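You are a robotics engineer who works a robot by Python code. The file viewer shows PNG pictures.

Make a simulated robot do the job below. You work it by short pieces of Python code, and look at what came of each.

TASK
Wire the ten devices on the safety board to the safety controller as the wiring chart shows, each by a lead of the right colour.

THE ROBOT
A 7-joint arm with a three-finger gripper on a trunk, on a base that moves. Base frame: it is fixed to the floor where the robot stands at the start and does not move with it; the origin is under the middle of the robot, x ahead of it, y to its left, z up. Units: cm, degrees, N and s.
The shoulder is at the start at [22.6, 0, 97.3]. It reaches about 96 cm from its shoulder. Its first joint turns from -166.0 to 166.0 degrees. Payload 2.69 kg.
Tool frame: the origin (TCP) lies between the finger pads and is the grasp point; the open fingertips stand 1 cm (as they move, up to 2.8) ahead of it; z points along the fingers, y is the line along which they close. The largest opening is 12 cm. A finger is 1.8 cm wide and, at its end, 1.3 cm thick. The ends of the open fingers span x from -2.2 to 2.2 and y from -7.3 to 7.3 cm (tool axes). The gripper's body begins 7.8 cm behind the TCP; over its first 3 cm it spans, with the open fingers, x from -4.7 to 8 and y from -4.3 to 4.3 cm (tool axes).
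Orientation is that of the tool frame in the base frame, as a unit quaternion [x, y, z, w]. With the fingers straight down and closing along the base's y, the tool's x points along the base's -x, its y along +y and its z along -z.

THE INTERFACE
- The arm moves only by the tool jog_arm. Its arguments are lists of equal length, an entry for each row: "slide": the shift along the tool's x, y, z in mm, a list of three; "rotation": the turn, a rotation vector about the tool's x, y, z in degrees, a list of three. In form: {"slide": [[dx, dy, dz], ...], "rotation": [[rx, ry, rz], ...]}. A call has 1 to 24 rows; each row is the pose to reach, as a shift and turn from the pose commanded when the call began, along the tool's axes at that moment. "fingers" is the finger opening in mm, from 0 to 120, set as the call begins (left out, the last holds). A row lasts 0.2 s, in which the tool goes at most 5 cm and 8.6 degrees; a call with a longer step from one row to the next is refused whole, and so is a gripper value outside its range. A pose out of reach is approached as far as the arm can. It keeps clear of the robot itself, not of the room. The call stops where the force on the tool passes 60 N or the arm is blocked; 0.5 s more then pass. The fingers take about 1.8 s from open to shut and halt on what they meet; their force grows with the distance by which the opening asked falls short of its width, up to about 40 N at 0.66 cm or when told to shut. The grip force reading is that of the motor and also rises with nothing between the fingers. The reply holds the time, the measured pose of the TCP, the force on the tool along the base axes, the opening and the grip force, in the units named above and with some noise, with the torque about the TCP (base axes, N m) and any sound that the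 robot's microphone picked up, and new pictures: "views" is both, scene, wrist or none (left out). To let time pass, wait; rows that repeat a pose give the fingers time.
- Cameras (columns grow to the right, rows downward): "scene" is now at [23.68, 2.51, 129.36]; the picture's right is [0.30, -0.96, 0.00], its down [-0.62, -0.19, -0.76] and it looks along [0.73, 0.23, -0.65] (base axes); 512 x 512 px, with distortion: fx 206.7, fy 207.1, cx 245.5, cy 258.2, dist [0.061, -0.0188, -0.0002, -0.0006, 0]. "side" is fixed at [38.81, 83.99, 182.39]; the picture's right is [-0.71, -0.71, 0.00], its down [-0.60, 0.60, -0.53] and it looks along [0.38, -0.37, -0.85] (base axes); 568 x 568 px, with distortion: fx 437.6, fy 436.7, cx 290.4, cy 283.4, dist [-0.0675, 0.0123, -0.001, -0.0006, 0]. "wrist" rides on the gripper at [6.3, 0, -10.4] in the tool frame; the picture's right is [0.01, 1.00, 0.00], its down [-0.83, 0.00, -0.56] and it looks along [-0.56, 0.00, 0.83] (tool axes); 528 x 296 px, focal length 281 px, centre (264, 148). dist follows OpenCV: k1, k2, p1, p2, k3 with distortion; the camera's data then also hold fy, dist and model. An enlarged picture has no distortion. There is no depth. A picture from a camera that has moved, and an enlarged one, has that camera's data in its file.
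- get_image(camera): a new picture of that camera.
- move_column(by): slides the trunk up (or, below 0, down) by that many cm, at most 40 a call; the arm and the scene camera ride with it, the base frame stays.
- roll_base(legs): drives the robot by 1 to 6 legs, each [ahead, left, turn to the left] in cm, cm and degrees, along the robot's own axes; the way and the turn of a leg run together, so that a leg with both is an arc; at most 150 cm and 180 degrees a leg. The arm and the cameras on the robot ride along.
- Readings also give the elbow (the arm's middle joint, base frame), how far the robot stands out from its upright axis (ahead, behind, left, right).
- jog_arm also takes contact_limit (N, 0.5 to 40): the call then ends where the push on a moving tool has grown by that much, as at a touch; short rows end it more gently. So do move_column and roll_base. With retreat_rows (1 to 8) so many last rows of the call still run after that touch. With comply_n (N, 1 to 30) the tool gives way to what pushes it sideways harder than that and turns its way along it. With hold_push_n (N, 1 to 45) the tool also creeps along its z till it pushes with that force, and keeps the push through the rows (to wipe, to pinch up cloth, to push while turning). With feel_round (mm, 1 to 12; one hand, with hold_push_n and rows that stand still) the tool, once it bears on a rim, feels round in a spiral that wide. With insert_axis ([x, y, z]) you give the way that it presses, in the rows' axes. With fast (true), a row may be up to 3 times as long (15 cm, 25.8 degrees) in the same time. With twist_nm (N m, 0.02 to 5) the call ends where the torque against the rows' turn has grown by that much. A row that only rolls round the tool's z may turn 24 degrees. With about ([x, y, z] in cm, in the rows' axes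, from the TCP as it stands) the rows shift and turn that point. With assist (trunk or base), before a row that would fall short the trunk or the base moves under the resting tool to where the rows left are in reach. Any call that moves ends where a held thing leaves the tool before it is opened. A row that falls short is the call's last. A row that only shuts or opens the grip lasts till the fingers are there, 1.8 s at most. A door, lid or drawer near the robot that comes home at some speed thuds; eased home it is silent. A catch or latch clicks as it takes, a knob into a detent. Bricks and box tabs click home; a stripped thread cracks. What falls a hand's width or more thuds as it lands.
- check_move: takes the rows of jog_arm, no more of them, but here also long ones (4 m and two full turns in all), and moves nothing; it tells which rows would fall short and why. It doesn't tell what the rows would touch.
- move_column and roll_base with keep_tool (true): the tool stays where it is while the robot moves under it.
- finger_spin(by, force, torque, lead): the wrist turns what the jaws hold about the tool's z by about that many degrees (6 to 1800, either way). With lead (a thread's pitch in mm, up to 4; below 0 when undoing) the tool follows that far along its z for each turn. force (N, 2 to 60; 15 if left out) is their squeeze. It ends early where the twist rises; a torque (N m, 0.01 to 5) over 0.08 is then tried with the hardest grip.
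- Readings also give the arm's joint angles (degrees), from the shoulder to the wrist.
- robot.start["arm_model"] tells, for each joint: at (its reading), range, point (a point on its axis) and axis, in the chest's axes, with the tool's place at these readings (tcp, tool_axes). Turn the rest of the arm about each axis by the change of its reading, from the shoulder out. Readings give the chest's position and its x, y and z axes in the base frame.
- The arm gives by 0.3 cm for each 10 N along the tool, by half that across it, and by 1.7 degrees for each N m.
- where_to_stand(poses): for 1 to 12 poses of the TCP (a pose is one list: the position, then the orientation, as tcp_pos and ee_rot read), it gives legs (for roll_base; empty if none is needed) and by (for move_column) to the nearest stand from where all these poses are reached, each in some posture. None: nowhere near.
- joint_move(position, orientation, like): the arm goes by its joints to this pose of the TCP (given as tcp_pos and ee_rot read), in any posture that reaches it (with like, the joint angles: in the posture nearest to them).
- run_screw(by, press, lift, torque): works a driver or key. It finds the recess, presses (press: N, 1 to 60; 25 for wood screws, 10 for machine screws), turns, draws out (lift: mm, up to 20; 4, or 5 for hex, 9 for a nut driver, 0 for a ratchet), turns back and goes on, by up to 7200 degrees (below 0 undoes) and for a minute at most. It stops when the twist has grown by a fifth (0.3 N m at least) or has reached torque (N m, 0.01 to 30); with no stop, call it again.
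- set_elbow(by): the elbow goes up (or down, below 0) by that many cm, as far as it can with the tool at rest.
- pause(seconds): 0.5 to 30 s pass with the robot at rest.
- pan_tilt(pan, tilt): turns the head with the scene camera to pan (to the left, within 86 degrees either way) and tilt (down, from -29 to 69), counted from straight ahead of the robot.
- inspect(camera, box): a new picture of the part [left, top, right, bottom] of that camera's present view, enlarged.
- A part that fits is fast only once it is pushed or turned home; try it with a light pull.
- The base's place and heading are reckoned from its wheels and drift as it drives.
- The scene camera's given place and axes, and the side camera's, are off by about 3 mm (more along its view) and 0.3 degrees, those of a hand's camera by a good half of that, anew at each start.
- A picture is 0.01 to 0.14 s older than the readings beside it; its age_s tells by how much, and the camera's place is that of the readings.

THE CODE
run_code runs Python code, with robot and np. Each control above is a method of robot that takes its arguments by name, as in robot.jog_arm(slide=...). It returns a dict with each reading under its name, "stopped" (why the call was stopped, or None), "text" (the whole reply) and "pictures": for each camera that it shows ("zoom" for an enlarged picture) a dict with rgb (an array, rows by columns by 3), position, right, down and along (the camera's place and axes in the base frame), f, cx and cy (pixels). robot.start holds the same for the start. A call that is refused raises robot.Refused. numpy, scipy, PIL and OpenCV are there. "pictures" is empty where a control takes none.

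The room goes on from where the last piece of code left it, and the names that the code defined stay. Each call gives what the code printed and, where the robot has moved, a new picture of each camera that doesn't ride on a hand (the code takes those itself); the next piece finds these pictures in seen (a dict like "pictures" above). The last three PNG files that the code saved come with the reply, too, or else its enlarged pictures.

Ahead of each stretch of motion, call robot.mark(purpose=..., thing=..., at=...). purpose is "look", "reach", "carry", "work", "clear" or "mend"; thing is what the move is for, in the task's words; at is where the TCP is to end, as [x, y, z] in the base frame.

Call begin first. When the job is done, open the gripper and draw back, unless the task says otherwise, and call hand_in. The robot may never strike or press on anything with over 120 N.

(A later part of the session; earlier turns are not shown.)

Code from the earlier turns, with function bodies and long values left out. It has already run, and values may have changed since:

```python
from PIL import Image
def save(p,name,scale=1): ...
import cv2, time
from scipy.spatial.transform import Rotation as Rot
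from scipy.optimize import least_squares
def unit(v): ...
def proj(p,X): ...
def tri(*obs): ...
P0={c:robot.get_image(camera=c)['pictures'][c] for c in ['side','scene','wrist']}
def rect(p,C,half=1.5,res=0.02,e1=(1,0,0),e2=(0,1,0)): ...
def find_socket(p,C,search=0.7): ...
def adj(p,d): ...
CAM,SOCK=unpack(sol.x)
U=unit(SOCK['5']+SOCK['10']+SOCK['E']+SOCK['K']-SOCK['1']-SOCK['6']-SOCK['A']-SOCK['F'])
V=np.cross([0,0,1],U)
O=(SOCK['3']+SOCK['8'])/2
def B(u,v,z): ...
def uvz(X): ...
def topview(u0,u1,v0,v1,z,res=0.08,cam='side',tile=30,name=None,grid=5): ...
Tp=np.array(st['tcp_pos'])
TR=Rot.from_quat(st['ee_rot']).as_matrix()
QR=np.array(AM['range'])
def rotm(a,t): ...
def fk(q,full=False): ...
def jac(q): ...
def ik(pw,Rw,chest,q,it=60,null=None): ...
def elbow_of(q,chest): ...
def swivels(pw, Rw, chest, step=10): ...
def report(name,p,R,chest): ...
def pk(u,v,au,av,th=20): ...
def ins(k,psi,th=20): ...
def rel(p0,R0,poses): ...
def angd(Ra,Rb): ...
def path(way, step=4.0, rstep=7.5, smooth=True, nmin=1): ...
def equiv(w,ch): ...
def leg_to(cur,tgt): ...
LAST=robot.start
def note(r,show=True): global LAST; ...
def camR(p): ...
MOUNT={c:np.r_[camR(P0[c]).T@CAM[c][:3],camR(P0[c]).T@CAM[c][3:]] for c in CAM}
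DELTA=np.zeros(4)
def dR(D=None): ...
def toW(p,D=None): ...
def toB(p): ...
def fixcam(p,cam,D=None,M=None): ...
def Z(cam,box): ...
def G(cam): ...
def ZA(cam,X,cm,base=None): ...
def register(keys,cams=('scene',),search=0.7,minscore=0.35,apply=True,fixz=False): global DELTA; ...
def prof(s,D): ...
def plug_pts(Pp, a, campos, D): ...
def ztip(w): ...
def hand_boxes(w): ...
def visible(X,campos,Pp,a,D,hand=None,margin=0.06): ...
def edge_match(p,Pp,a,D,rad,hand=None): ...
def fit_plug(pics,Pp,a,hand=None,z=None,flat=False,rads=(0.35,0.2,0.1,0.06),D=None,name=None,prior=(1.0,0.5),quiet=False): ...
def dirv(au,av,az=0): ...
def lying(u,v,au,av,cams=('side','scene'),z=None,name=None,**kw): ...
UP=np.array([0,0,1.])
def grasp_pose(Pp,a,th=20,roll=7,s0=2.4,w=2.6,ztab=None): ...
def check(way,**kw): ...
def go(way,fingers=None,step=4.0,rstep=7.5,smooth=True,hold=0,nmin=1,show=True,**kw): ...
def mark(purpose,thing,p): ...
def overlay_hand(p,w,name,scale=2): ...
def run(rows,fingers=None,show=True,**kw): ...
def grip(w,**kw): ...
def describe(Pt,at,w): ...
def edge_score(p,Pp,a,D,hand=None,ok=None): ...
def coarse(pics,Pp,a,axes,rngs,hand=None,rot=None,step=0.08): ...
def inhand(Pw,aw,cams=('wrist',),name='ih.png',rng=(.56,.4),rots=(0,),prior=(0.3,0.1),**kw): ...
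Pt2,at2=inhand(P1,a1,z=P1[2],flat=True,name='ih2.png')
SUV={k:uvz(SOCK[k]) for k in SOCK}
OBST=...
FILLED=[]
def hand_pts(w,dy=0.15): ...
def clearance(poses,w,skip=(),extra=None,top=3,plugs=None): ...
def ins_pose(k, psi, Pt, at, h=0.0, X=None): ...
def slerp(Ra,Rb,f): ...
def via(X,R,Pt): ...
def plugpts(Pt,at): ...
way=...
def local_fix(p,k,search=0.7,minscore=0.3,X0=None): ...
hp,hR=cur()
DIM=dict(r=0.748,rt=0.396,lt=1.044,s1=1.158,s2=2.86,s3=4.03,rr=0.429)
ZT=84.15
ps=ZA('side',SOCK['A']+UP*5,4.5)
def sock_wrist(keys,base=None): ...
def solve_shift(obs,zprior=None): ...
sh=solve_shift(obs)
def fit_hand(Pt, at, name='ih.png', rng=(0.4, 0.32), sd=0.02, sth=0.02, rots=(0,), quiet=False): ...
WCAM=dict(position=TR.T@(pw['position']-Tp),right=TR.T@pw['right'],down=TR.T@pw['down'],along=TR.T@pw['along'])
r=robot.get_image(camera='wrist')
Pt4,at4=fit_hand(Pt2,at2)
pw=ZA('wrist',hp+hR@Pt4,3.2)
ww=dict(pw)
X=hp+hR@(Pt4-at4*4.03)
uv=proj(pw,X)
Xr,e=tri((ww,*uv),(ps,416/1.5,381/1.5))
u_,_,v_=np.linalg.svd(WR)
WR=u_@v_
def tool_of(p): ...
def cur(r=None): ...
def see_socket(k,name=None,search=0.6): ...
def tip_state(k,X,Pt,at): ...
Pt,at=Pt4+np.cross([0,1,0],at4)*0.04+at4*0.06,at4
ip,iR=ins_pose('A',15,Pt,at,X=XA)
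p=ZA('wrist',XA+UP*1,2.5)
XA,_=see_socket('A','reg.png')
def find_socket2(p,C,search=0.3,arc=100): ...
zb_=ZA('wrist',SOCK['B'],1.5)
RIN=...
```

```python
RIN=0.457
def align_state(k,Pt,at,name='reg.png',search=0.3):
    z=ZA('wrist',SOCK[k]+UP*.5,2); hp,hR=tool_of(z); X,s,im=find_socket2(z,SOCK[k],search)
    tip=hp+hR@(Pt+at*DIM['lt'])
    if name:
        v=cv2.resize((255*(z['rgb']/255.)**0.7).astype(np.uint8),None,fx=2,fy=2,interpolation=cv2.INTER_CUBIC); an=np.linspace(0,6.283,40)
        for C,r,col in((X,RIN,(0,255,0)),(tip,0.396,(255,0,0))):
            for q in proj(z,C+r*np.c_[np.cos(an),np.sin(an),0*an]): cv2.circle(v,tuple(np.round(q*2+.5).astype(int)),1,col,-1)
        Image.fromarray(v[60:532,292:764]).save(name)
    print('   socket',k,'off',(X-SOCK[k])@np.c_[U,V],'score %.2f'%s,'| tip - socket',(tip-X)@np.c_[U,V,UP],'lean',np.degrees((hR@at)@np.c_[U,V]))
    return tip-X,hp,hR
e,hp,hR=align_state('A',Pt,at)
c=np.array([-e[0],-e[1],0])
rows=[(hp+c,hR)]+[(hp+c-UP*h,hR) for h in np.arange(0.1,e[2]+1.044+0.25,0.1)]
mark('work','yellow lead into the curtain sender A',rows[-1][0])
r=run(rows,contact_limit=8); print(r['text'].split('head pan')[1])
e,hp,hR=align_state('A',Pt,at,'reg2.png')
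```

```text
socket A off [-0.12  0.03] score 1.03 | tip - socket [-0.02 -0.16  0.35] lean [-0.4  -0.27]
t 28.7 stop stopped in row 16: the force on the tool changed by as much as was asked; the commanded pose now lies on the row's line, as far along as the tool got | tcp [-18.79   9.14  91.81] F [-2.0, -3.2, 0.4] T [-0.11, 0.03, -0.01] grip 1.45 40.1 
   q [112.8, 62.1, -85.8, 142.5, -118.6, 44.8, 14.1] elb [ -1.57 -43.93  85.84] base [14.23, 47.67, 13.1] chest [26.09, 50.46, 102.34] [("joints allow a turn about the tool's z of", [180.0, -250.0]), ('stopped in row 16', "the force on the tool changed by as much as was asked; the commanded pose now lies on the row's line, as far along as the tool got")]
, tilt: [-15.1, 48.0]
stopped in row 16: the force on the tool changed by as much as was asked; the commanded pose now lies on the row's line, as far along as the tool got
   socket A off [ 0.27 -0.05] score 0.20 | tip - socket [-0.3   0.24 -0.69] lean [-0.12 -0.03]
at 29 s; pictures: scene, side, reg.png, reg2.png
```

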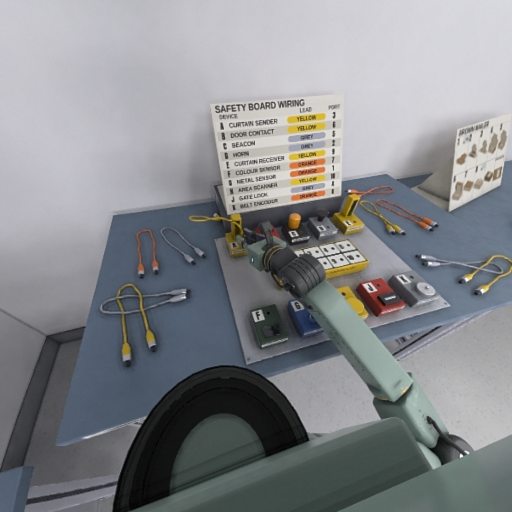

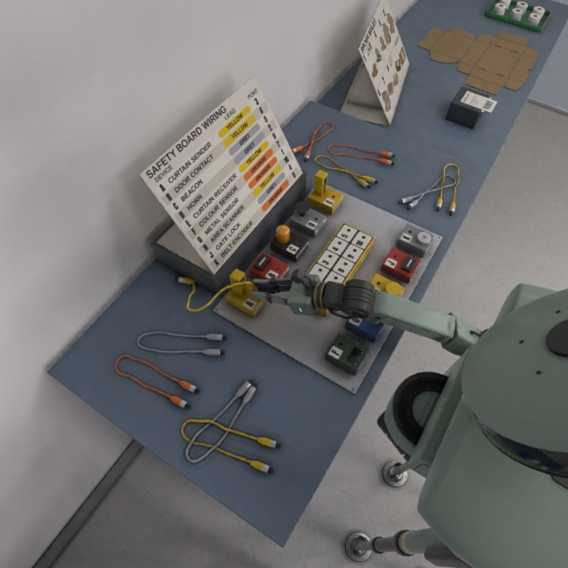

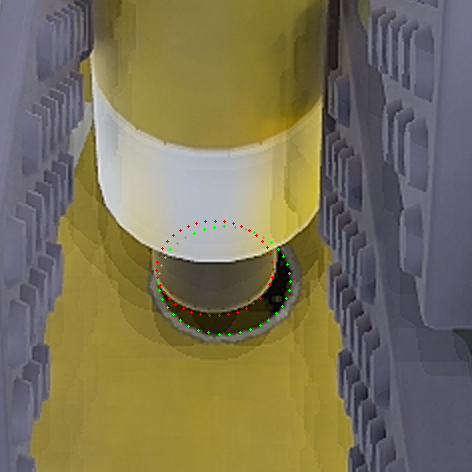

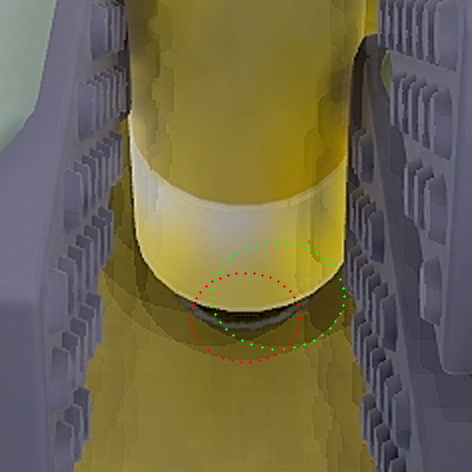

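```python
hp,hR=cur(); F=dR()@np.array(LAST['wrist_force']); c=np.array([F[0],F[1],0])*0.018
rows=[(hp+c-UP*h,hR) for h in np.arange(0.08,0.9,0.08)]
r=run(rows,contact_limit=25); print(r['text'].split('head pan')[1])
e,hp,hR=align_state('A',Pt,at,'reg2.png'); print(uvz(hp+hR@Pt)-SUV['A'])
Pt5,at5=fit_hand(Pt,at)
```

```text
t 31.2 stop None | tcp [-18.77   8.94  91.62] F [2.8, -0.2, 14.9] T [0.18, -0.47, -0.07] grip 1.45 40.2 
   q [114.1, 60.9, -87.4, 142.5, -119.3, 43.0, 12.7] elb [ -2.31 -44.37  85.07] base [14.23, 47.67, 13.1] chest [26.13, 50.28, 102.35] [("joints allow a turn about the tool's z of", [180.0, -250.0])]
, tilt: [-15.1, 48.0]
   socket A off [ 0.24 -0.19] score 0.18 | tip - socket [-0.31  0.31 -0.75] lean [-0.31  1.58]
[-0.06  0.09  0.29]
in hand: shoulder [-2.3   0.1   3.34] theta 19.9 yaw 0.7 s0 2.40 t0 0.12
   n 88 med 0.014
at 31 s; pictures: scene, side, reg2.png, ih.png
```

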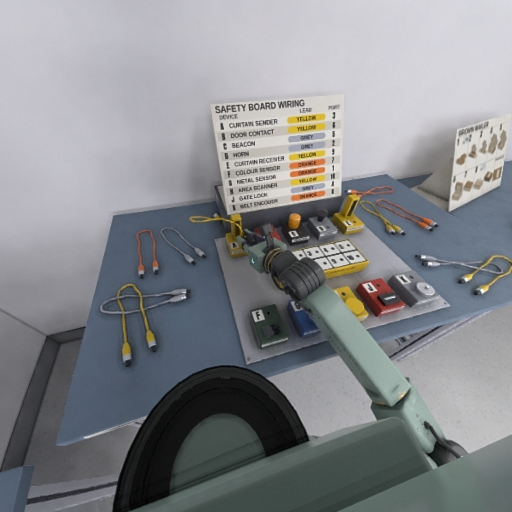

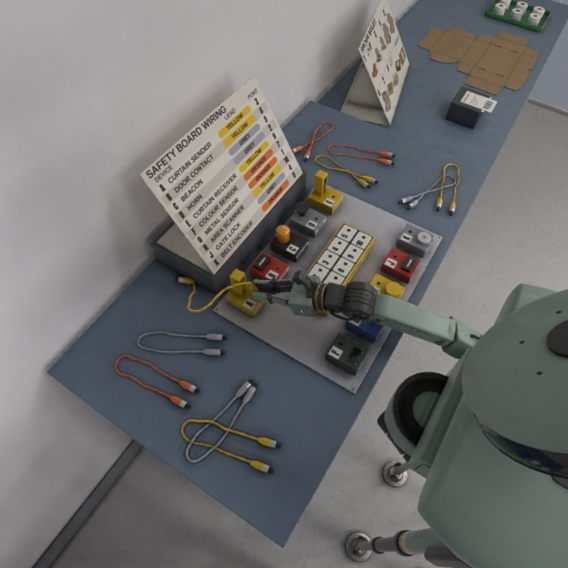

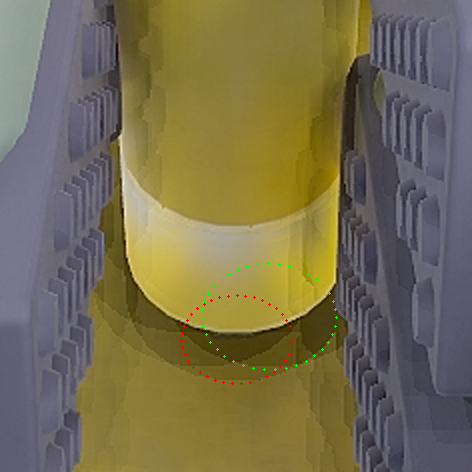

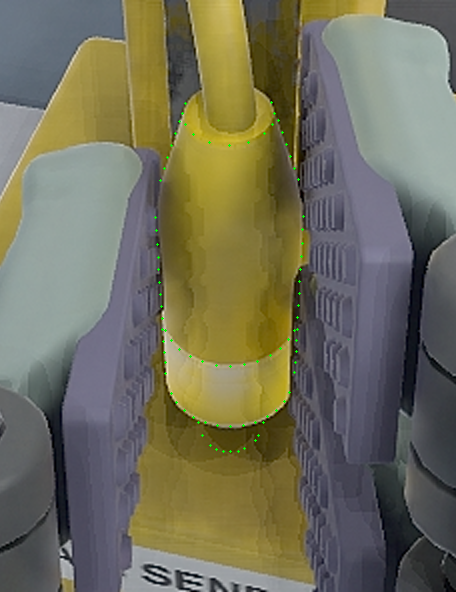

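```python
hp,hR=cur(); X=hp+hR@(Pt+at*0.6); ax=hR[:,1]
rows=[]
for f in np.linspace(0,1,9)[1:]:
    Rn=rotm(U,-np.radians(2.0*f))@hR
    rows.append((X-Rn@(Pt+at*0.6)-UP*0.64*f,Rn))
print(np.degrees((rows[-1][1]@at)@np.c_[U,V]))
r=run(rows,contact_limit=15); print(r['text'].split('head pan')[1])
e,hp,hR=align_state('A',Pt,at,'reg2.png'); print(uvz(hp+hR@Pt)-SUV['A'])
Pt5,at5=fit_hand(Pt,at)
```

```text
[-0.31 -0.42]
t 32.9 stop None | tcp [-18.63   9.02  91.28] F [2.1, -0.3, 20.1] T [0.11, -0.51, -0.01] grip 1.45 39.7 
   q [113.1, 61.6, -86.9, 142.4, -119.5, 44.7, 14.0] elb [ -1.85 -43.8   85.17] base [14.23, 47.67, 13.1] chest [26.1, 50.28, 102.36] [("joints allow a turn about the tool's z of", [180.0, -250.0]), ('heard', 'snap')]
, tilt: [-15.1, 48.0]
heard: snap
   socket A off [-0.36 -0.23] score 0.04 | tip - socket [ 0.35  0.27 -1.1 ] lean [-0.07 -0.15]
[-0.    0.05 -0.06]
in hand: shoulder [-2.28  0.11  3.34] theta 19.9 yaw 0.7 s0 2.39 t0 0.11
   n 83 med 0.012
at 33 s; pictures: scene, side, reg2.png, ih.png
```

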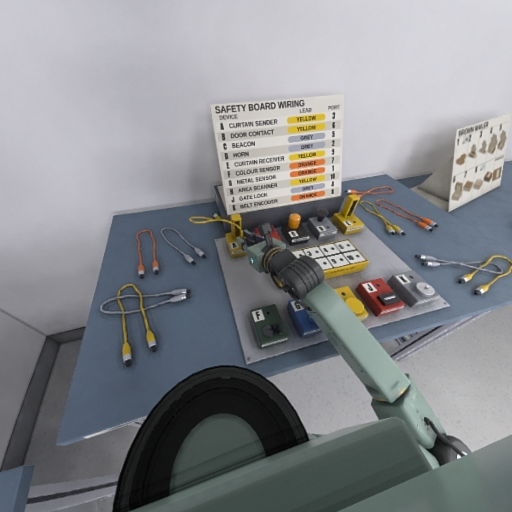

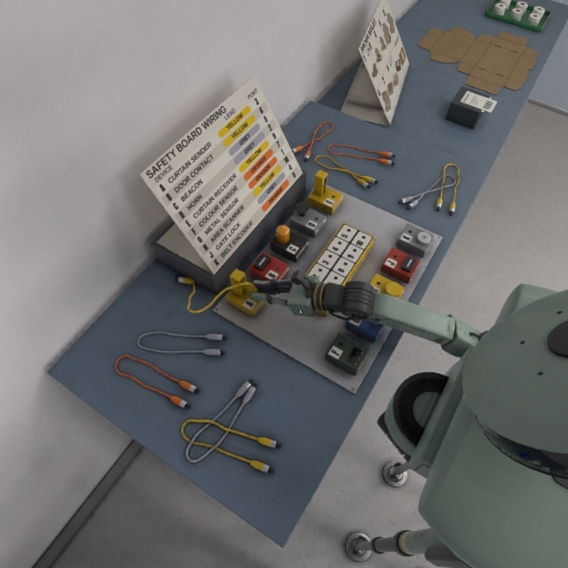

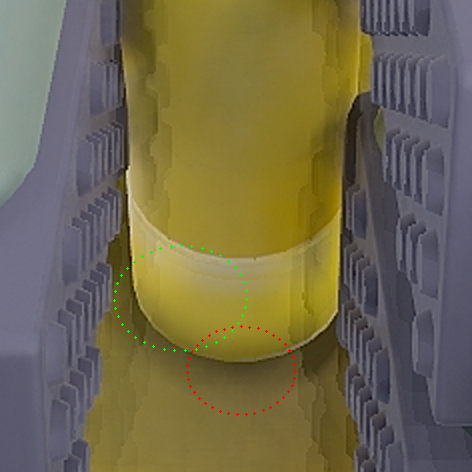

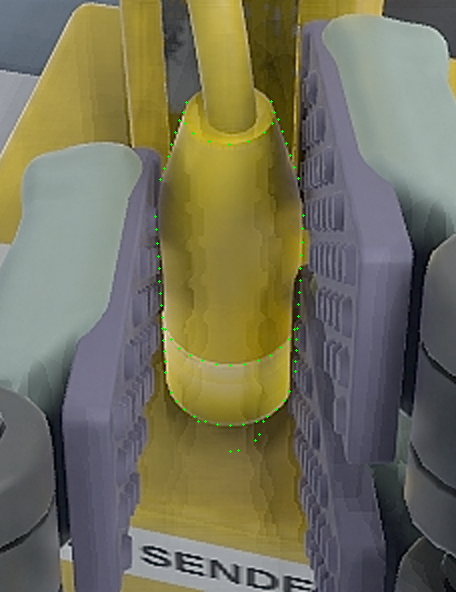

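```python
hp,hR=cur(); X=hp+hR@(Pt+at*0.6); rows=[]
for f in (0.5,1):
    Rn=rotm(U,np.radians(2.0*f))@hR; rows.append((X-Rn@(Pt+at*0.6)+UP*1.1*f,Rn))
mark('clear','yellow lead in the curtain sender A',hp)
r=run(rows); hp,hR=cur(); print(uvz(hp+hR@Pt)-SUV['A'],np.degrees((hR@at)@np.c_[U,V]))
FILLED.append('A')
_=topview(-66,0,-20,45,84.9,res=0.065,name='top.png')
s_=ZA('scene',B(-30,25,87),16); save(s_,'s.png',1.6)
```

```text
t 33.7 stop None | tcp [-18.65   9.05  91.29] F [-3.2, -1.7, -0.2] T [-0.1, 0.11, -0.05] grip 1.45 39.3 
   q [113.1, 61.6, -86.6, 142.4, -119.2, 44.9, 13.7] elb [ -1.85 -43.8   85.17] base [14.23, 47.67, 13.1] chest [26.15, 50.24, 102.32] [("joints allow a turn about the tool's z of", [180.0, -250.0])]
[-0.01  0.06 -0.05] [ 0.11 -0.13]
at 34 s; pictures: scene, side, top.png, s.png
```

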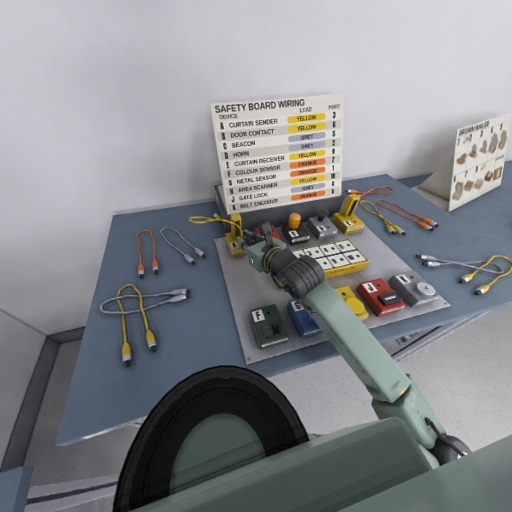

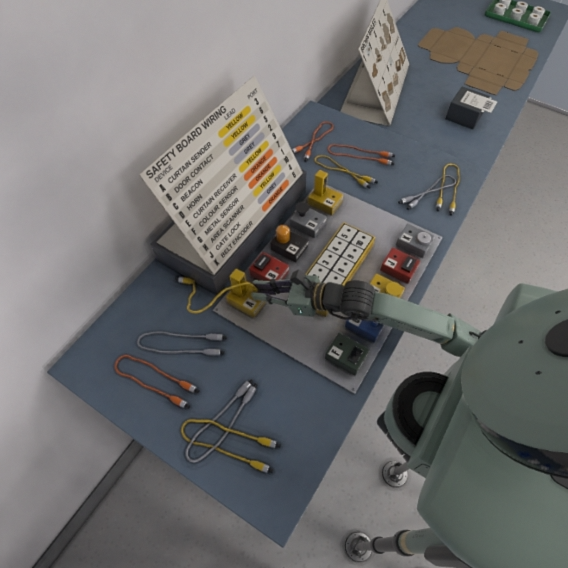

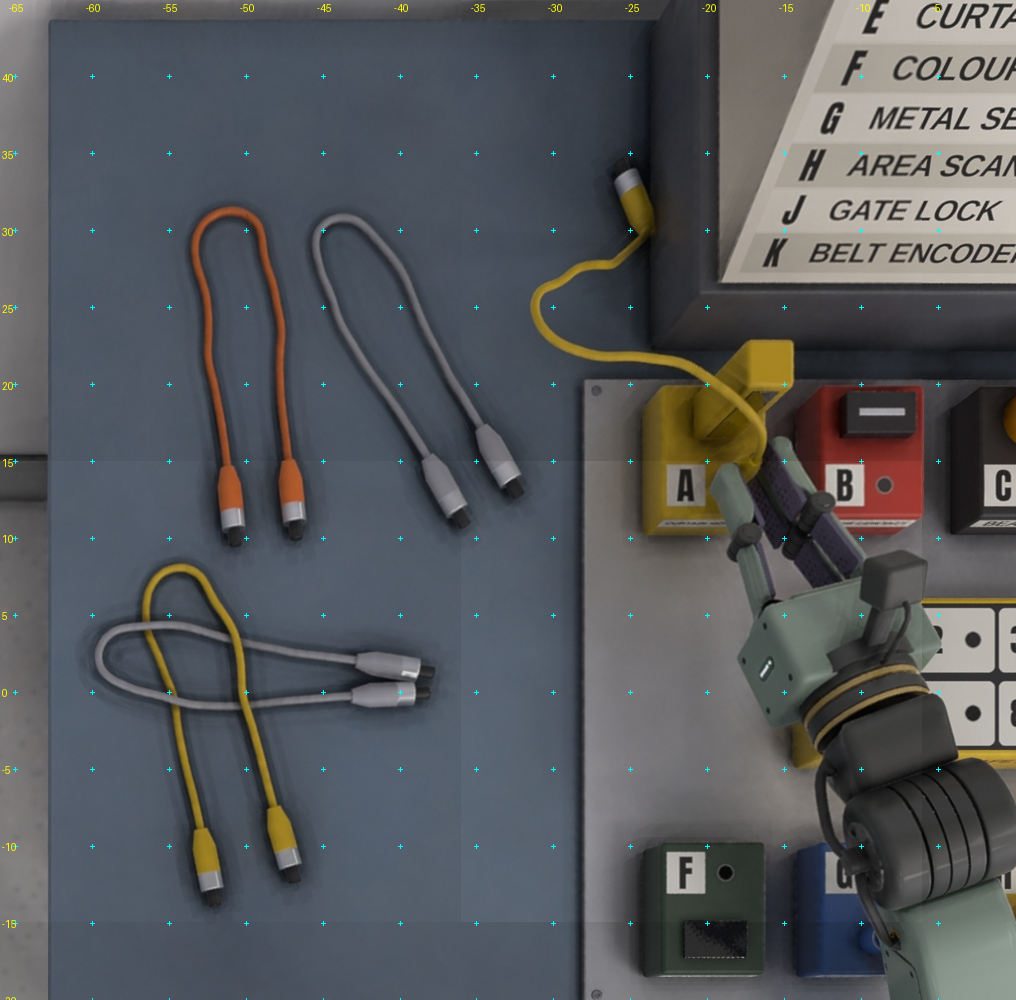

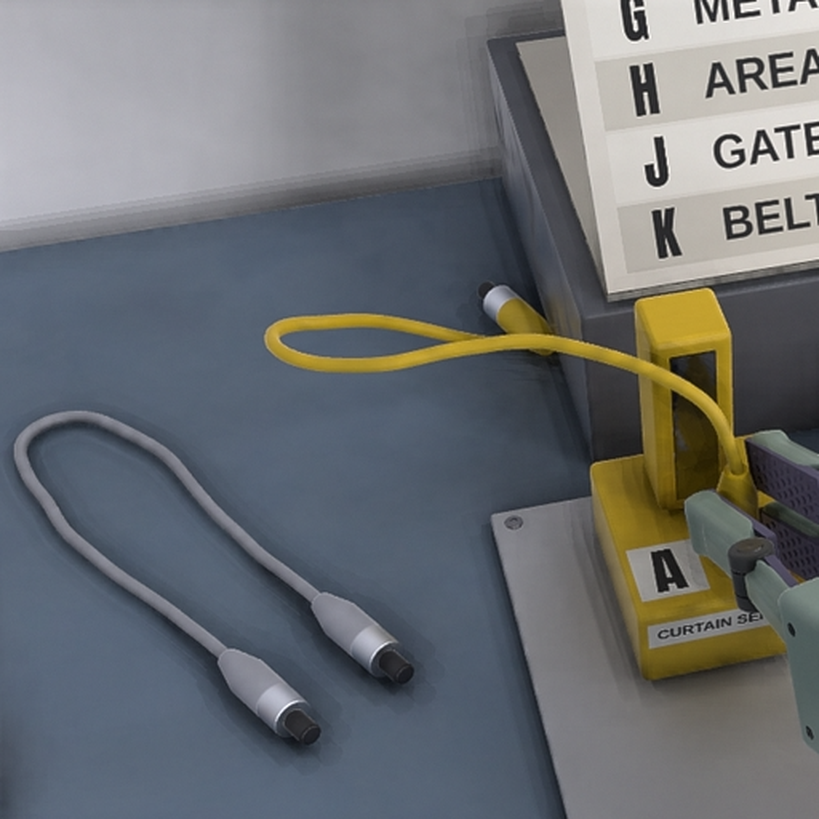

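```python
def chest_now(r=None):
    r=r or LAST; return toW(r['chest position']),dR()@np.array(r['chest axes']).T
def simulate(q,rows,chest,W=np.ones(7),sub=4,L=20.,null=None,lam=1e-4):
    c,Rc=chest; q=np.array(q,float); out=[]; p,R=fk(q); prev=(c+Rc@p,Rc@R)
    for pw,Rw in rows:
        for f in np.linspace(0,1,sub+1)[1:]:
            pt=Rc.T@(prev[0]+(pw-prev[0])*f-c); Rt=Rc.T@slerp(prev[1],Rw,f)
            for it in range(2):
                p,R,J,P=jac(q); e=np.r_[(pt-p)/20,Rot.from_matrix(Rt@R.T).as_rotvec()]; Wv=W.copy()
                for _ in range(3):
                    Jw=J*Wv; Pi=Wv[:,None]*(Jw.T@np.linalg.inv(Jw@Jw.T+lam*np.eye(6))); dq=np.degrees(Pi@e)
                    if null is not None and it==0: dq+=(np.eye(7)-Pi@J)@(null(q)*(Wv>0))
                    bad=((q+dq>QR[:,1]))|((q+dq<QR[:,0]))
                    if not (bad&(Wv>0)).any(): break
                    Wv[bad]=0
                q=np.clip(q+dq,QR[:,0],QR[:,1])
        prev=(pw,Rw); out.append(q.copy())
    return np.array(out)
ch=chest_now()
def pose_of(q): p,R=fk(np.array(q,float)); return ch[0]+ch[1]@p,ch[1]@R
qa=[36.3,114.2,-52.8,104.9,-53.7,115.2,-94.7]; qb=[14.5,107.7,-106.4,51.2,-81.0,104.6,-24.6]; qc=[16.6,105.4,-106.8,55.7,-81.6,101.1,-21.3]; qd=[109.9,65.6,-80.5,142.3,-115.9,46.4,16.8]; qe=[113.1,61.6,-86.6,142.4,-119.2,44.9,13.7]
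pb_=pose_of(qb); r1=path([pose_of(qa),(pb_[0]+UP*8.5-pb_[1][:,2]*2-V*6,pb_[1]),pb_])
r2=path([pose_of(qc)]+way); r3=path([pose_of(qd),pose_of(qe)],step=.5); r4=path([pose_of(qb),pose_of(qc)],step=.5)
for q0_,rr,q1_ in((qa,r1,qb),(qb,r4,qc),(qc,r2,qd),(qd,r3,qe)):
    print('obs',np.array(q1_)); print('sim',simulate(q0_,rr,ch)[-1])
```

```text
obs [  14.5  107.7 -106.4   51.2  -81.   104.6  -24.6]
sim [  14.51  107.68 -106.36   51.21  -81.04  104.62  -24.59]
obs [  16.6  105.4 -106.8   55.7  -81.6  101.1  -21.3]
sim [  16.6   105.42 -106.85   55.71  -81.56  101.08  -21.3 ]
obs [ 109.9   65.6  -80.5  142.3 -115.9   46.4   16.8]
sim [ 111.91   76.77  -85.2   143.21 -118.63   36.08   25.44]
obs [ 113.1   61.6  -86.6  142.4 -119.2   44.9   13.7]
sim [ 113.14   62.22  -86.83  142.4  -119.3    44.36   14.13]
at 34 s; pictures: none, as the robot has not moved
```

```python
def arm_clear(qs,chest,top=2):
    ob=dict(OBST); best={}
    for k in FILLED: ob['plug'+k]=('c',SUV[k][:2],0.75,SUV[k][2]+5)
    for q in qs:
        P=chest[0]+fk(q,True)[2]@chest[1].T; S,E,W=P[1],P[3],P[5]
        X=np.vstack([S+(E-S)*np.linspace(0,1,12)[:,None],E+(W-E)*np.linspace(0,1,12)[:,None]]); rad=np.r_[np.linspace(7,6.5,12),6.5,6,np.full(10,4.8)]
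        Y=np.c_[(X-O)@U,(X-O)@V,X[:,2]]
        for k,o in ob.items():
            if o[0]=='b': d=np.maximum(np.array(o[1])-Y,Y-np.array(o[2]))
            else: d=np.c_[np.hypot(Y[:,0]-o[1][0],Y[:,1]-o[1][1])-o[2],Y[:,2]-o[3]]
            best[k]=min(best.get(k,99),(np.linalg.norm(np.maximum(d,0),axis=1)+np.minimum(d.max(1),0)-rad).min())
    return [(k,round(float(d),1)) for k,d in sorted(best.items(),key=lambda t:t[1])[:top]]
def preview(way,w,extra=None,skip=(),start=None,q=None,chest=None,chk=True,plugs=None,**kw):
    p0,R0=start or cur(); rows=path([(p0,R0)]+way,**kw); chest=chest or chest_now()
    qs=simulate(LAST['joint angles'] if q is None else q,rows,chest,sub=2); el=np.array([uvz(elbow_of(x,chest)) for x in qs])
    p,R=fk(qs[-1]); miss=np.linalg.norm(chest[0]+chest[1]@p-rows[-1][0])
    print(' hand',clearance(rows,w,skip,extra,plugs=plugs),'arm',arm_clear(qs,chest),'\n q end',qs[-1].round(0),'elbow',el[-1].round(0),'lowest',el[el[:,2].argmin()].round(0),'q1max',qs[:,0].max().round(0),'q4max',qs[:,3].max().round(0),'q6',qs[:,5].min().round(0),qs[:,5].max().round(0),'maxstep',abs(np.diff(qs,axis=0)).max().round(0) if len(qs)>1 else 0,'miss %.2f'%miss)
    if chk and start is None: return check(way,**kw)
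    return qs[-1]
def lying(u,v,au,av,cams=('side','scene'),name='f1.png',z=84.9,flat=False,rng=(.4,.4),rots=(-8,-4,0,4,8),hand=None):
    # u,v: the shoulder
    a=dirv(au,av); Pp=B(u,v,z or 84.9); pics=[ZA(c,Pp-a*1.4,4) for c in cams]
    Pp,a=coarse(pics,Pp,a,[a,np.cross(UP,a)],rng,hand,(UP,rots),step=0.1)
    return fit_plug(pics,Pp,a,z=z,flat=flat,name=name,rads=(.2,.1,.06,.05),hand=hand)[:2]
G2a=lying(-38.8,1.35,.98,-.17,name='f1.png'); G2b=lying(-39.1,-.1,1,.03,name='f2.png')
gp,gR=grasp_pose(*G2a,ztab=ZT); a=unit(G2a[1]*[1,1,0])
p0,R0=cur(); hd=unit(R0[:,2]*[1,1,0])
def leave(p0,R0,back=3.0,up=2.0):
    hd=unit(R0[:,2]*[1,1,0]); return [(p0-hd*1.2+UP*0.5,R0),(p0-hd*back+UP*up,R0)]
pre=(gp-a*3.9+UP*3.5,gR)
way=leave(p0,R0)+[(B(-23,4,100),slerp(R0,gR,.25)),(B(-38,2,98),slerp(R0,gR,.8)),pre]
preview(way,2.6)
```

```text
plug [-38.81   1.79  84.91] dir [ 0.99 -0.15 -0.02] [(70, 0.033), (84, 0.013)]
plug [-39.11   0.32  84.9 ] dir [1.   0.04 0.02] [(72, 0.038), (85, 0.009)]
 hand [('plugA', 2.12), ('devA', 2.46), ('ctrl', 3.28)] arm [('fG', 4.5), ('devG', 5.6)] 
 q end [ 32. 123. -92. 121. -68.  93.   3.] elbow [-20.  -6. 122.] lowest [ -3. -46.  87.] q1max 118.0 q4max 146.0 q6 45.0 93.0 maxstep 11.0 miss 0.00
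16 every row is in reach
at 34 s; pictures: scene, side, f1.png, f2.png
```

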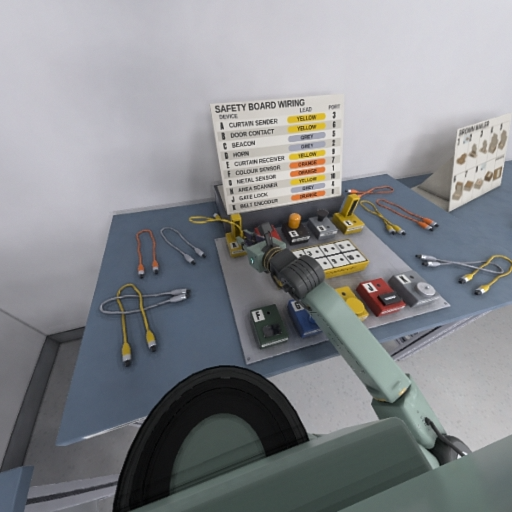

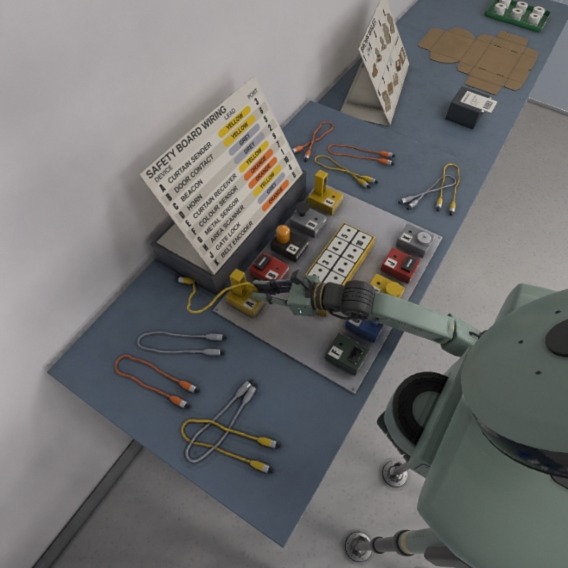

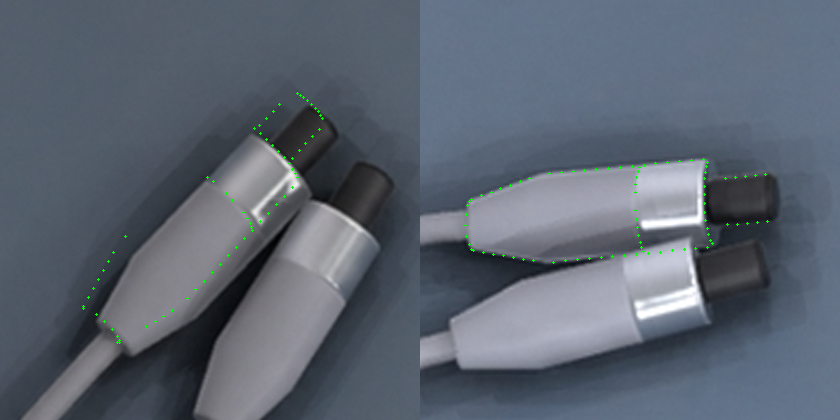

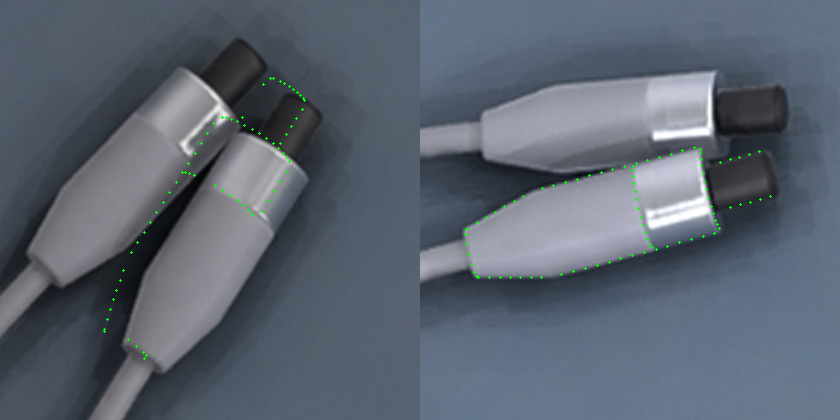

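```python
EXTRA={'scene':sh.copy(),'wrist':np.zeros(3)}
def fixcam(p,cam,D=None,M=None):
    M=MOUNT[cam] if M is None else M
    Rc=camR(p); q=adj(p,np.r_[Rc@M[:3],Rc@M[3:]]); q['cam']=cam; q['raw']={k:v for k,v in p.items() if k!='rgb'}
    if cam!='side':
        q['position']=toW(q['position'],D)+EXTRA[cam]
        for a in('right','down','along'): q[a]=dR(D)@q[a]
    return q
G2a=lying(-38.8,1.35,.98,-.17,name='f1.png'); G2b=lying(-39.1,-.1,1,.03,name=None)
gp,gR=grasp_pose(*G2a,ztab=ZT); a=unit(G2a[1]*[1,1,0]); pre=(gp-a*3.9+UP*3.0,gR)
p0,R0=cur()
way=leave(p0,R0)+[(B(-23,4,100),slerp(R0,gR,.25)),(B(-38,2,98),slerp(R0,gR,.8)),pre]
grip(24)
mark('reach','grey lead for the beacon C',gp)
go(way,hold=1)
w=G('wrist'); save(w,'w.png',2)
```

```text
plug [-38.87   1.43  84.9 ] dir [ 0.99 -0.16  0.  ] [(97, 0.009), (83, 0.012)]
plug [-39.18  -0.07  84.92] dir [ 1.    0.05 -0.01] [(98, 0.016), (84, 0.016)]
t 34.3 stop None | tcp [-18.7    9.19  91.24] F [-0.4, 0.2, -0.1] T [-0.01, 0.01, 0.02] grip 2.35 0.2 
   q [113.0, 61.4, -86.7, 142.2, -119.0, 44.6, 13.7] elb [ -1.75 -43.93  85.55] base [14.23, 47.67, 13.1] chest [26.16, 50.25, 102.35] [('mean force', [-0.69, -0.53, -0.12]), ("joints allow a turn about the tool's z of", [180.0, -250.0])]
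t 37.9 stop None | tcp [-45.11   0.9   90.07] F [0.0, 0.5, -0.4] T [-0.03, -0.02, 0.03] grip 2.35 0.0 
   q [31.7, 111.7, -86.2, 121.2, -73.6, 103.5, 8.7] elb [-17.97  -4.37 115.81] base [14.23, 47.67, 13.1] chest [26.17, 50.28, 102.3] [("joints allow a turn about the tool's z of", [160.0, -180.0])]
   err [-0.01 -0.19  0.01] 0.74
at 38 s; pictures: scene, side, f1.png, w.png
```

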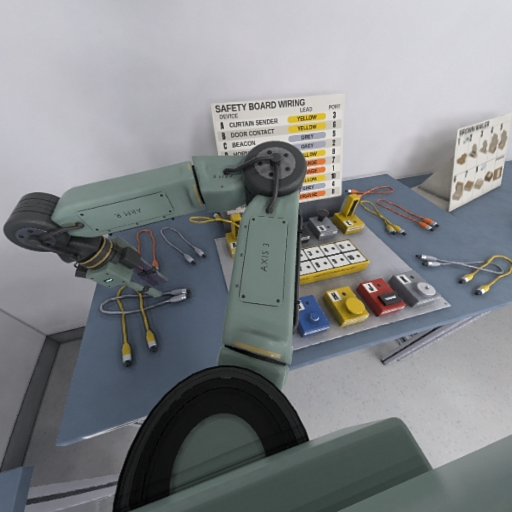

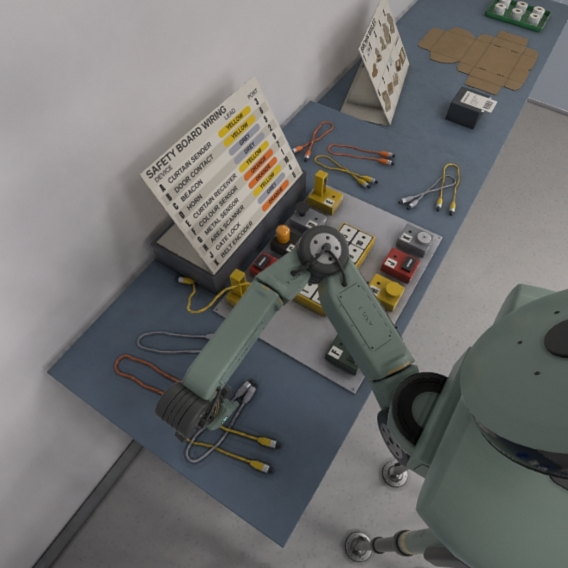

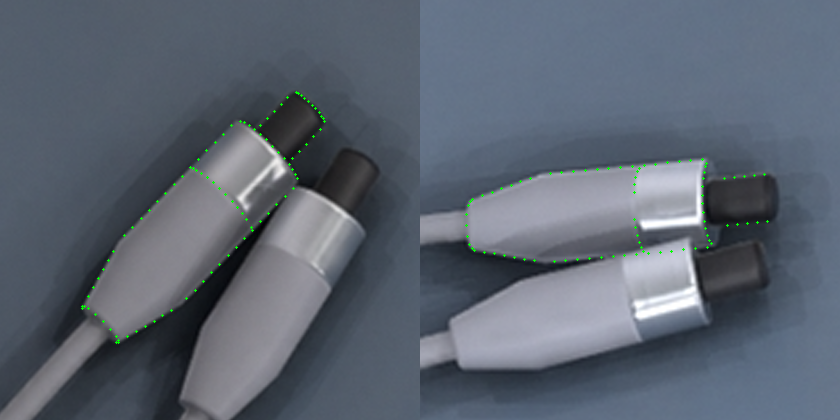

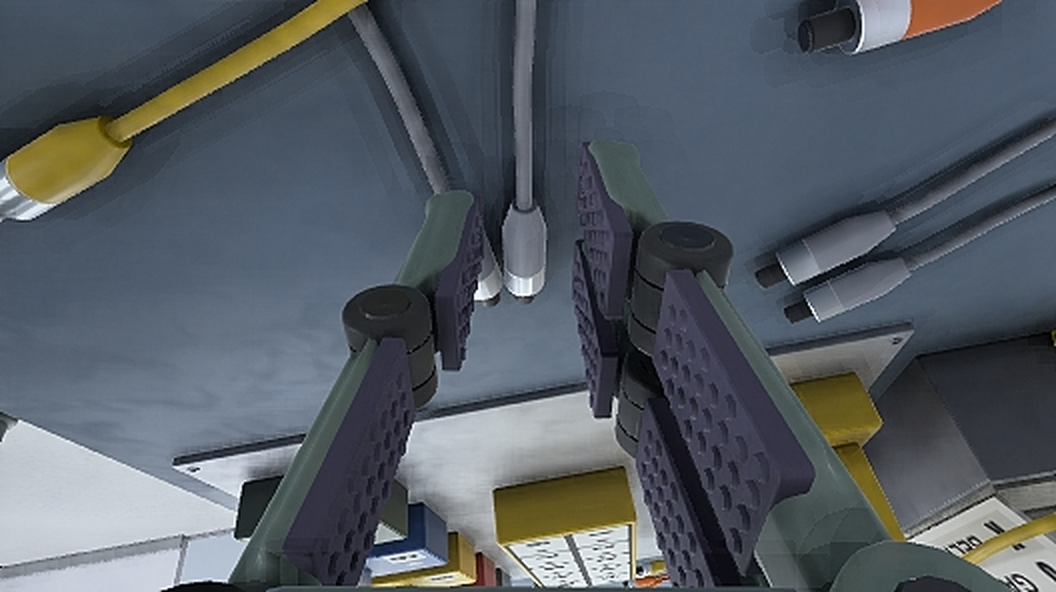

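```python
def wfit(Pp,a,name='f1.png',z=84.9,flat=True,rng=(.5,.5),rots=(-4,0,4)):
    hp,hR=cur(); hand=(hp,hR,LAST['grip_width']+0.1); pics=[ZA('wrist',Pp-a*1.4,3.6)]
    P_,a_=coarse(pics,Pp,a,[a,np.cross(UP,a)],rng,hand,(UP,rots),step=0.1)
    fit_plug(pics,P_,a_,hand=hand,rads=(.15,.08,.05,.04))
    return fit_plug(pics,P_,a_,z=z,flat=flat,hand=hand,name=name,rads=(.15,.08,.05,.04))[:2]
def footprint(poses,w,Pp,a,name='fp.png',half=6,cam='wrist',z=84.85):
    a=unit(a*[1,1,0]); l=np.cross(UP,a); C=Pp-a*3; C[2]=z; p=ZA(cam,C,half); res=half/300
    im,g=rect(p,C,half,res,a,-l); im=(255*(im/255.)**0.8).astype(np.uint8); zt=ztip(w); n=len(g)//2
    for (hp,hR),col in zip(poses,[(0,255,0),(255,0,0),(0,255,255)]):
        for xc,sg in((0,-1),(1.3,1),(-1.3,1)):
            c=hp+np.array([[xc-.9,sg*w/2,zt],[xc+.9,sg*w/2,zt],[xc+.9,sg*(w/2+1.3),zt],[xc-.9,sg*(w/2+1.3),zt]])@hR.T-C
            cv2.polylines(im,[np.round(np.c_[c@a,-c@l]/res+n).astype(np.int32)],True,col,1)
    Image.fromarray(im).save(name)
P1,a1=wfit(*G2a); gp,gR=grasp_pose(P1,a1,ztab=ZT); a=unit(a1*[1,1,0]); l=np.cross(UP,a)
footprint([(gp-a*3.9+l*0.45,gR),(gp,gR)],2.35,P1,a1)
```

```text
plug [-38.79   1.55  84.89] dir [ 0.99 -0.16  0.02] [(89, 0.007)]
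plug [-38.82   1.55  84.9 ] dir [ 0.99 -0.16  0.  ] [(90, 0.008)]
at 38 s; pictures: f1.png, fp.png
```

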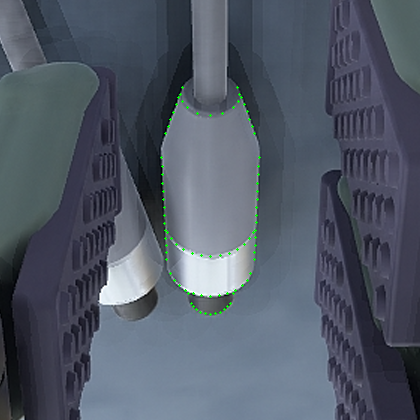

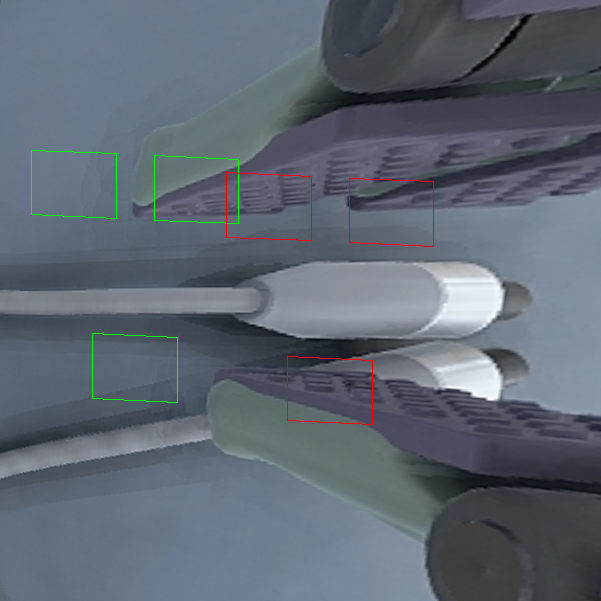

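```python
way=[(gp-a*3.9+l*0.45+UP*0.9,gR),(gp-a*3.8+l*0.4+UP*0.03,gR),(gp-a*3.1-l*0.55+UP*0.03,gR),(gp-a*1.5-l*0.15+UP*0.03,gR),(gp+l*0.1+UP*0.03,gR)]
r=go(way,step=0.45,contact_limit=4)
w=Z('wrist',[164,40,364,200]); save(w,'w.png',1.5)
P2,a2=wfit(P1,a1,rng=(.8,.6),rots=(-8,-4,0,4,8))
```

```text
t 41.7 stop None | tcp [-40.88   0.91  87.35] F [-0.4, 0.5, 0.3] T [0.02, -0.01, -0.03] grip 2.35 0.0 
   q [39.4, 109.5, -87.8, 126.5, -77.7, 100.4, 6.1] elb [-13.69  -6.02 114.64] base [14.23, 47.67, 13.1] chest [26.16, 50.24, 102.29] [("joints allow a turn about the tool's z of", [170.0, -180.0])]
   err [-0.39  0.02 -0.09] 0.41
plug [-38.82   1.45  85.1 ] dir [ 0.98 -0.17  0.  ] [(92, 0.007)]
plug [-38.59   1.42  84.91] dir [ 0.98 -0.18  0.01] [(92, 0.017)]
at 42 s; pictures: scene, side, w.png, f1.png
```

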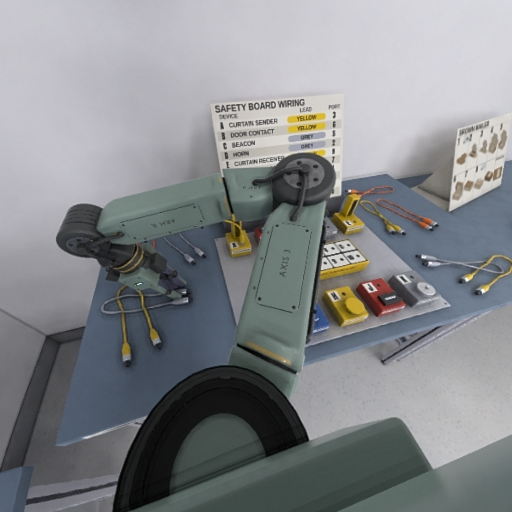

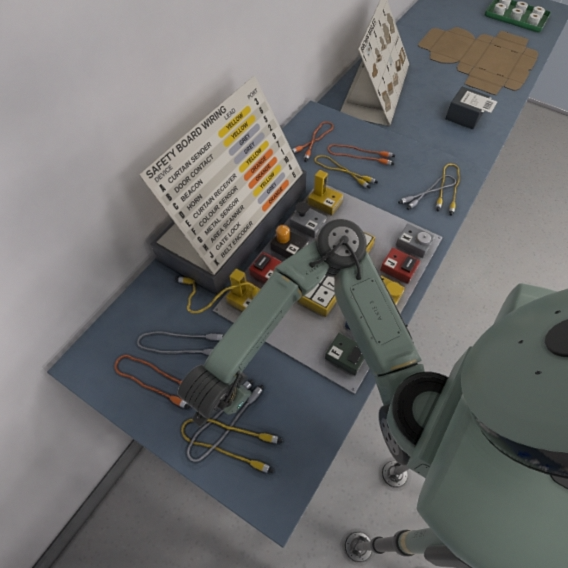

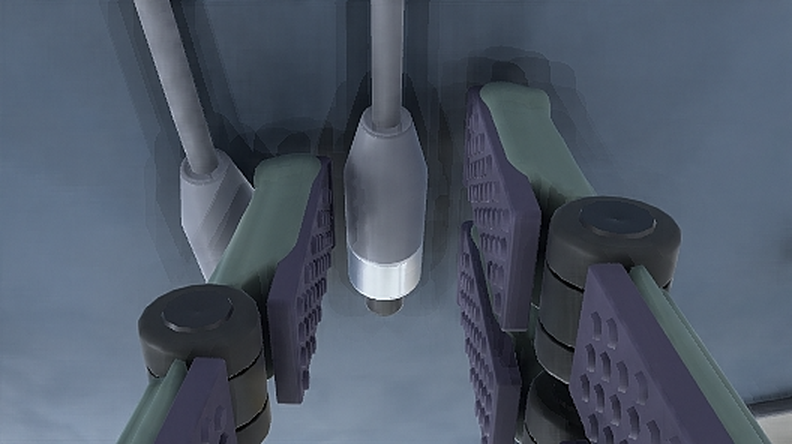

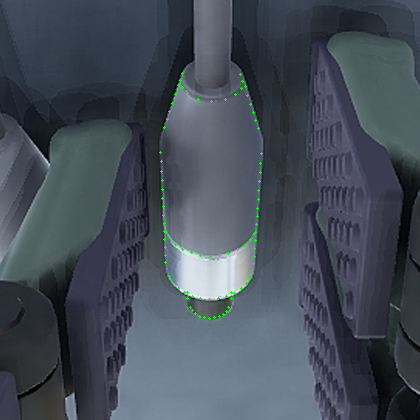

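```python
def wfit(Pp,a,name='f1.png',rng=(.5,.5),rots=(-4,0,4),flat=True,z=None):
    hp,hR=cur(); hand=(hp,hR,LAST['grip_width']+0.1); pics=[ZA('wrist',Pp-a*1.4,3.6)]
    P_,a_=coarse(pics,Pp,a,[a,np.cross(UP,a)],rng,hand,(UP,rots),step=0.1)
    return fit_plug(pics,P_,a_,hand=hand,flat=flat,z=z,name=name,rads=(.15,.08,.05,.04))[:2]
def touch_grip(P_,a_,th=20,roll=7,s0=2.4,force=8,fast_to=0.25,side=0.0):
    w=LAST['grip_width']; gp,gR=grasp_pose(P_,a_,th,roll,s0,w); gp=gp+gR[:,1]*side; p0,R0=cur(); h=(p0-gp)[2]
    rows=path([(p0,R0)]+([(gp+UP*1.8,gR)] if h>2.3 else [])+[(gp+UP*min(h,fast_to),gR)],step=0.5)
    rows+=[(gp+UP*x,gR) for x in np.arange(min(h,fast_to)-0.08,-0.62,-0.08)]
    r=run(rows[:24],contact_limit=2.5,show=False); p,R=cur(); print('touch:',r['stopped'] is not None,'at',(p-gp)@np.c_[unit(a_*[1,1,0]),np.cross(UP,unit(a_*[1,1,0])),UP],'F',r['wrist_force'])
    Pt,at=R.T@(P_-p),R.T@a_
    return Pt,at
P2,a2=wfit(P1,a1)
Pt,at=touch_grip(P2,a2,side=0.05); describe(Pt,at,2.35)
hp,hR=cur(); P3,a3=wfit(hp+hR@Pt,hR@at,rng=(.3,.3),rots=(0,)); Pt,at=hR.T@(P3-hp),hR.T@a3; describe(Pt,at,2.35)
```

```text
plug [-38.84   1.45  85.1 ] dir [ 0.98 -0.17  0.  ] [(92, 0.006)]
touch: True at [-0.24  0.02 -0.22] F [0.2, -0.3, 0.3]
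in hand: shoulder [-2.61 -0.07  3.3 ] theta 19.6 yaw -0.2 s0 2.66 t0 0.32
plug [-38.93   1.46  84.99] dir [ 0.98 -0.18  0.  ] [(90, 0.008)]
in hand: shoulder [-2.48 -0.08  3.38] theta 19.5 yaw -0.4 s0 2.56 t0 0.19
at 43 s; pictures: scene, side, f1.png
```

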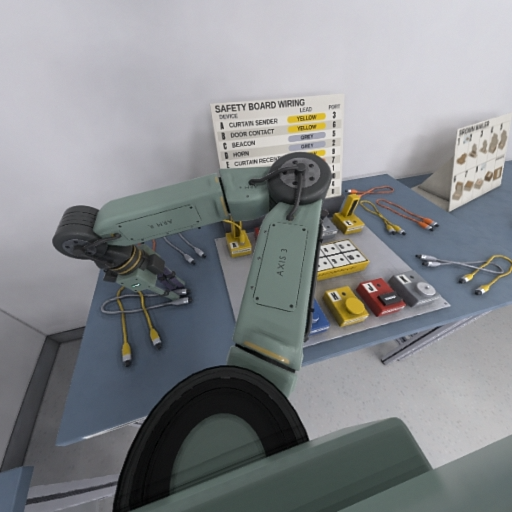

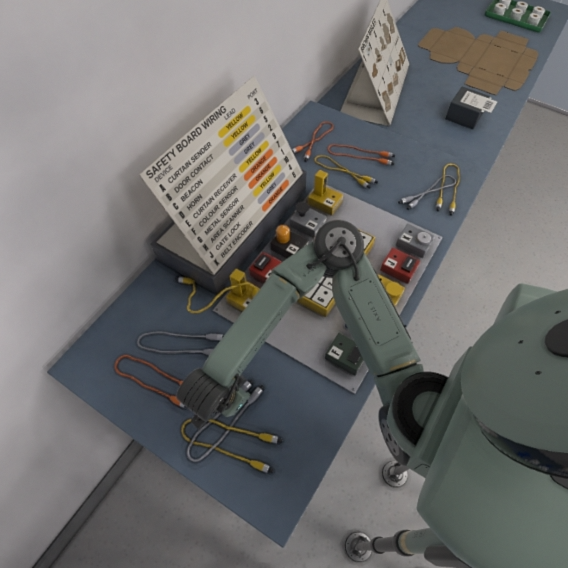

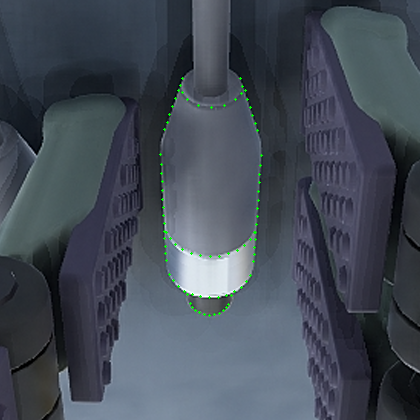

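```python
def note(r,show=True):
    global LAST
    LAST=r; time.sleep(0.5)
    if show: print('t',r['time'],'stop',(r['stopped'] or '')[:70],'| tcp',uvz(toW(r['tcp_pos'])),'Fuv',(dR()@np.array(r['wrist_force']))@np.c_[U,V,UP],'grip',r['grip_width'],r['finger_force'],'HEARD '+str(r['heard']) if 'heard' in r else '','\n   q',np.round(r['joint angles']),'elb',uvz(toW(r['elbow'])).round(0),[k for k in r if k not in robot.start and k not in('heard','mean force') and not k.startswith(('joints allow','stopped in'))])
    return r
grip(8)
Pt,at=fit_hand(Pt+[0,.2,0],at)
ip,iR=ins_pose('C',0,Pt,at); p0,R0=cur()
way=[(p0+UP*2.2+U*0.6,R0),via(B(-27,2.5,89),slerp(R0,iR,0.12),Pt),via(B(-15,5,94),slerp(R0,iR,0.5),Pt),via(B(-4,10,94),slerp(R0,iR,.92),Pt),(ip+UP*2.6,iR)]
preview(way+[(ip,iR)],1.5)
print(clearance(path([(p0,R0)]+way)[2:],1.5,extra=plugpts(Pt,at)))
```

```text
t 44.4 stop  | tcp [-42.35   1.89  87.34] Fuv [-0.53 -0.08  0.4 ] grip 1.45 29.8  
   q [ 38. 110. -88. 126. -78. 101.   7.] elb [-15.  -5. 114.] []
in hand: shoulder [-2.47  0.03  3.37] theta 19.3 yaw -1.3 s0 2.57 t0 0.12
   n 90 med 0.009
 hand [('devC', 0.49), ('ctrl', 1.26), ('fC', 1.9)] arm [('fH', -0.2), ('devH', 1.4)] 
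 q end [ 114.   50.  -71.  125. -112.   55.   -7.] elbow [ -7. -42.  80.] lowest [ -7. -42.  80.] q1max 114.0 q4max 135.0 q6 55.0 101.0 maxstep 9.0 miss 0.00
18 every row is in reach
[('devC', 1.4), ('fC', 2.32), ('board', 3.71)]
at 45 s; pictures: scene, side, ih.png
```

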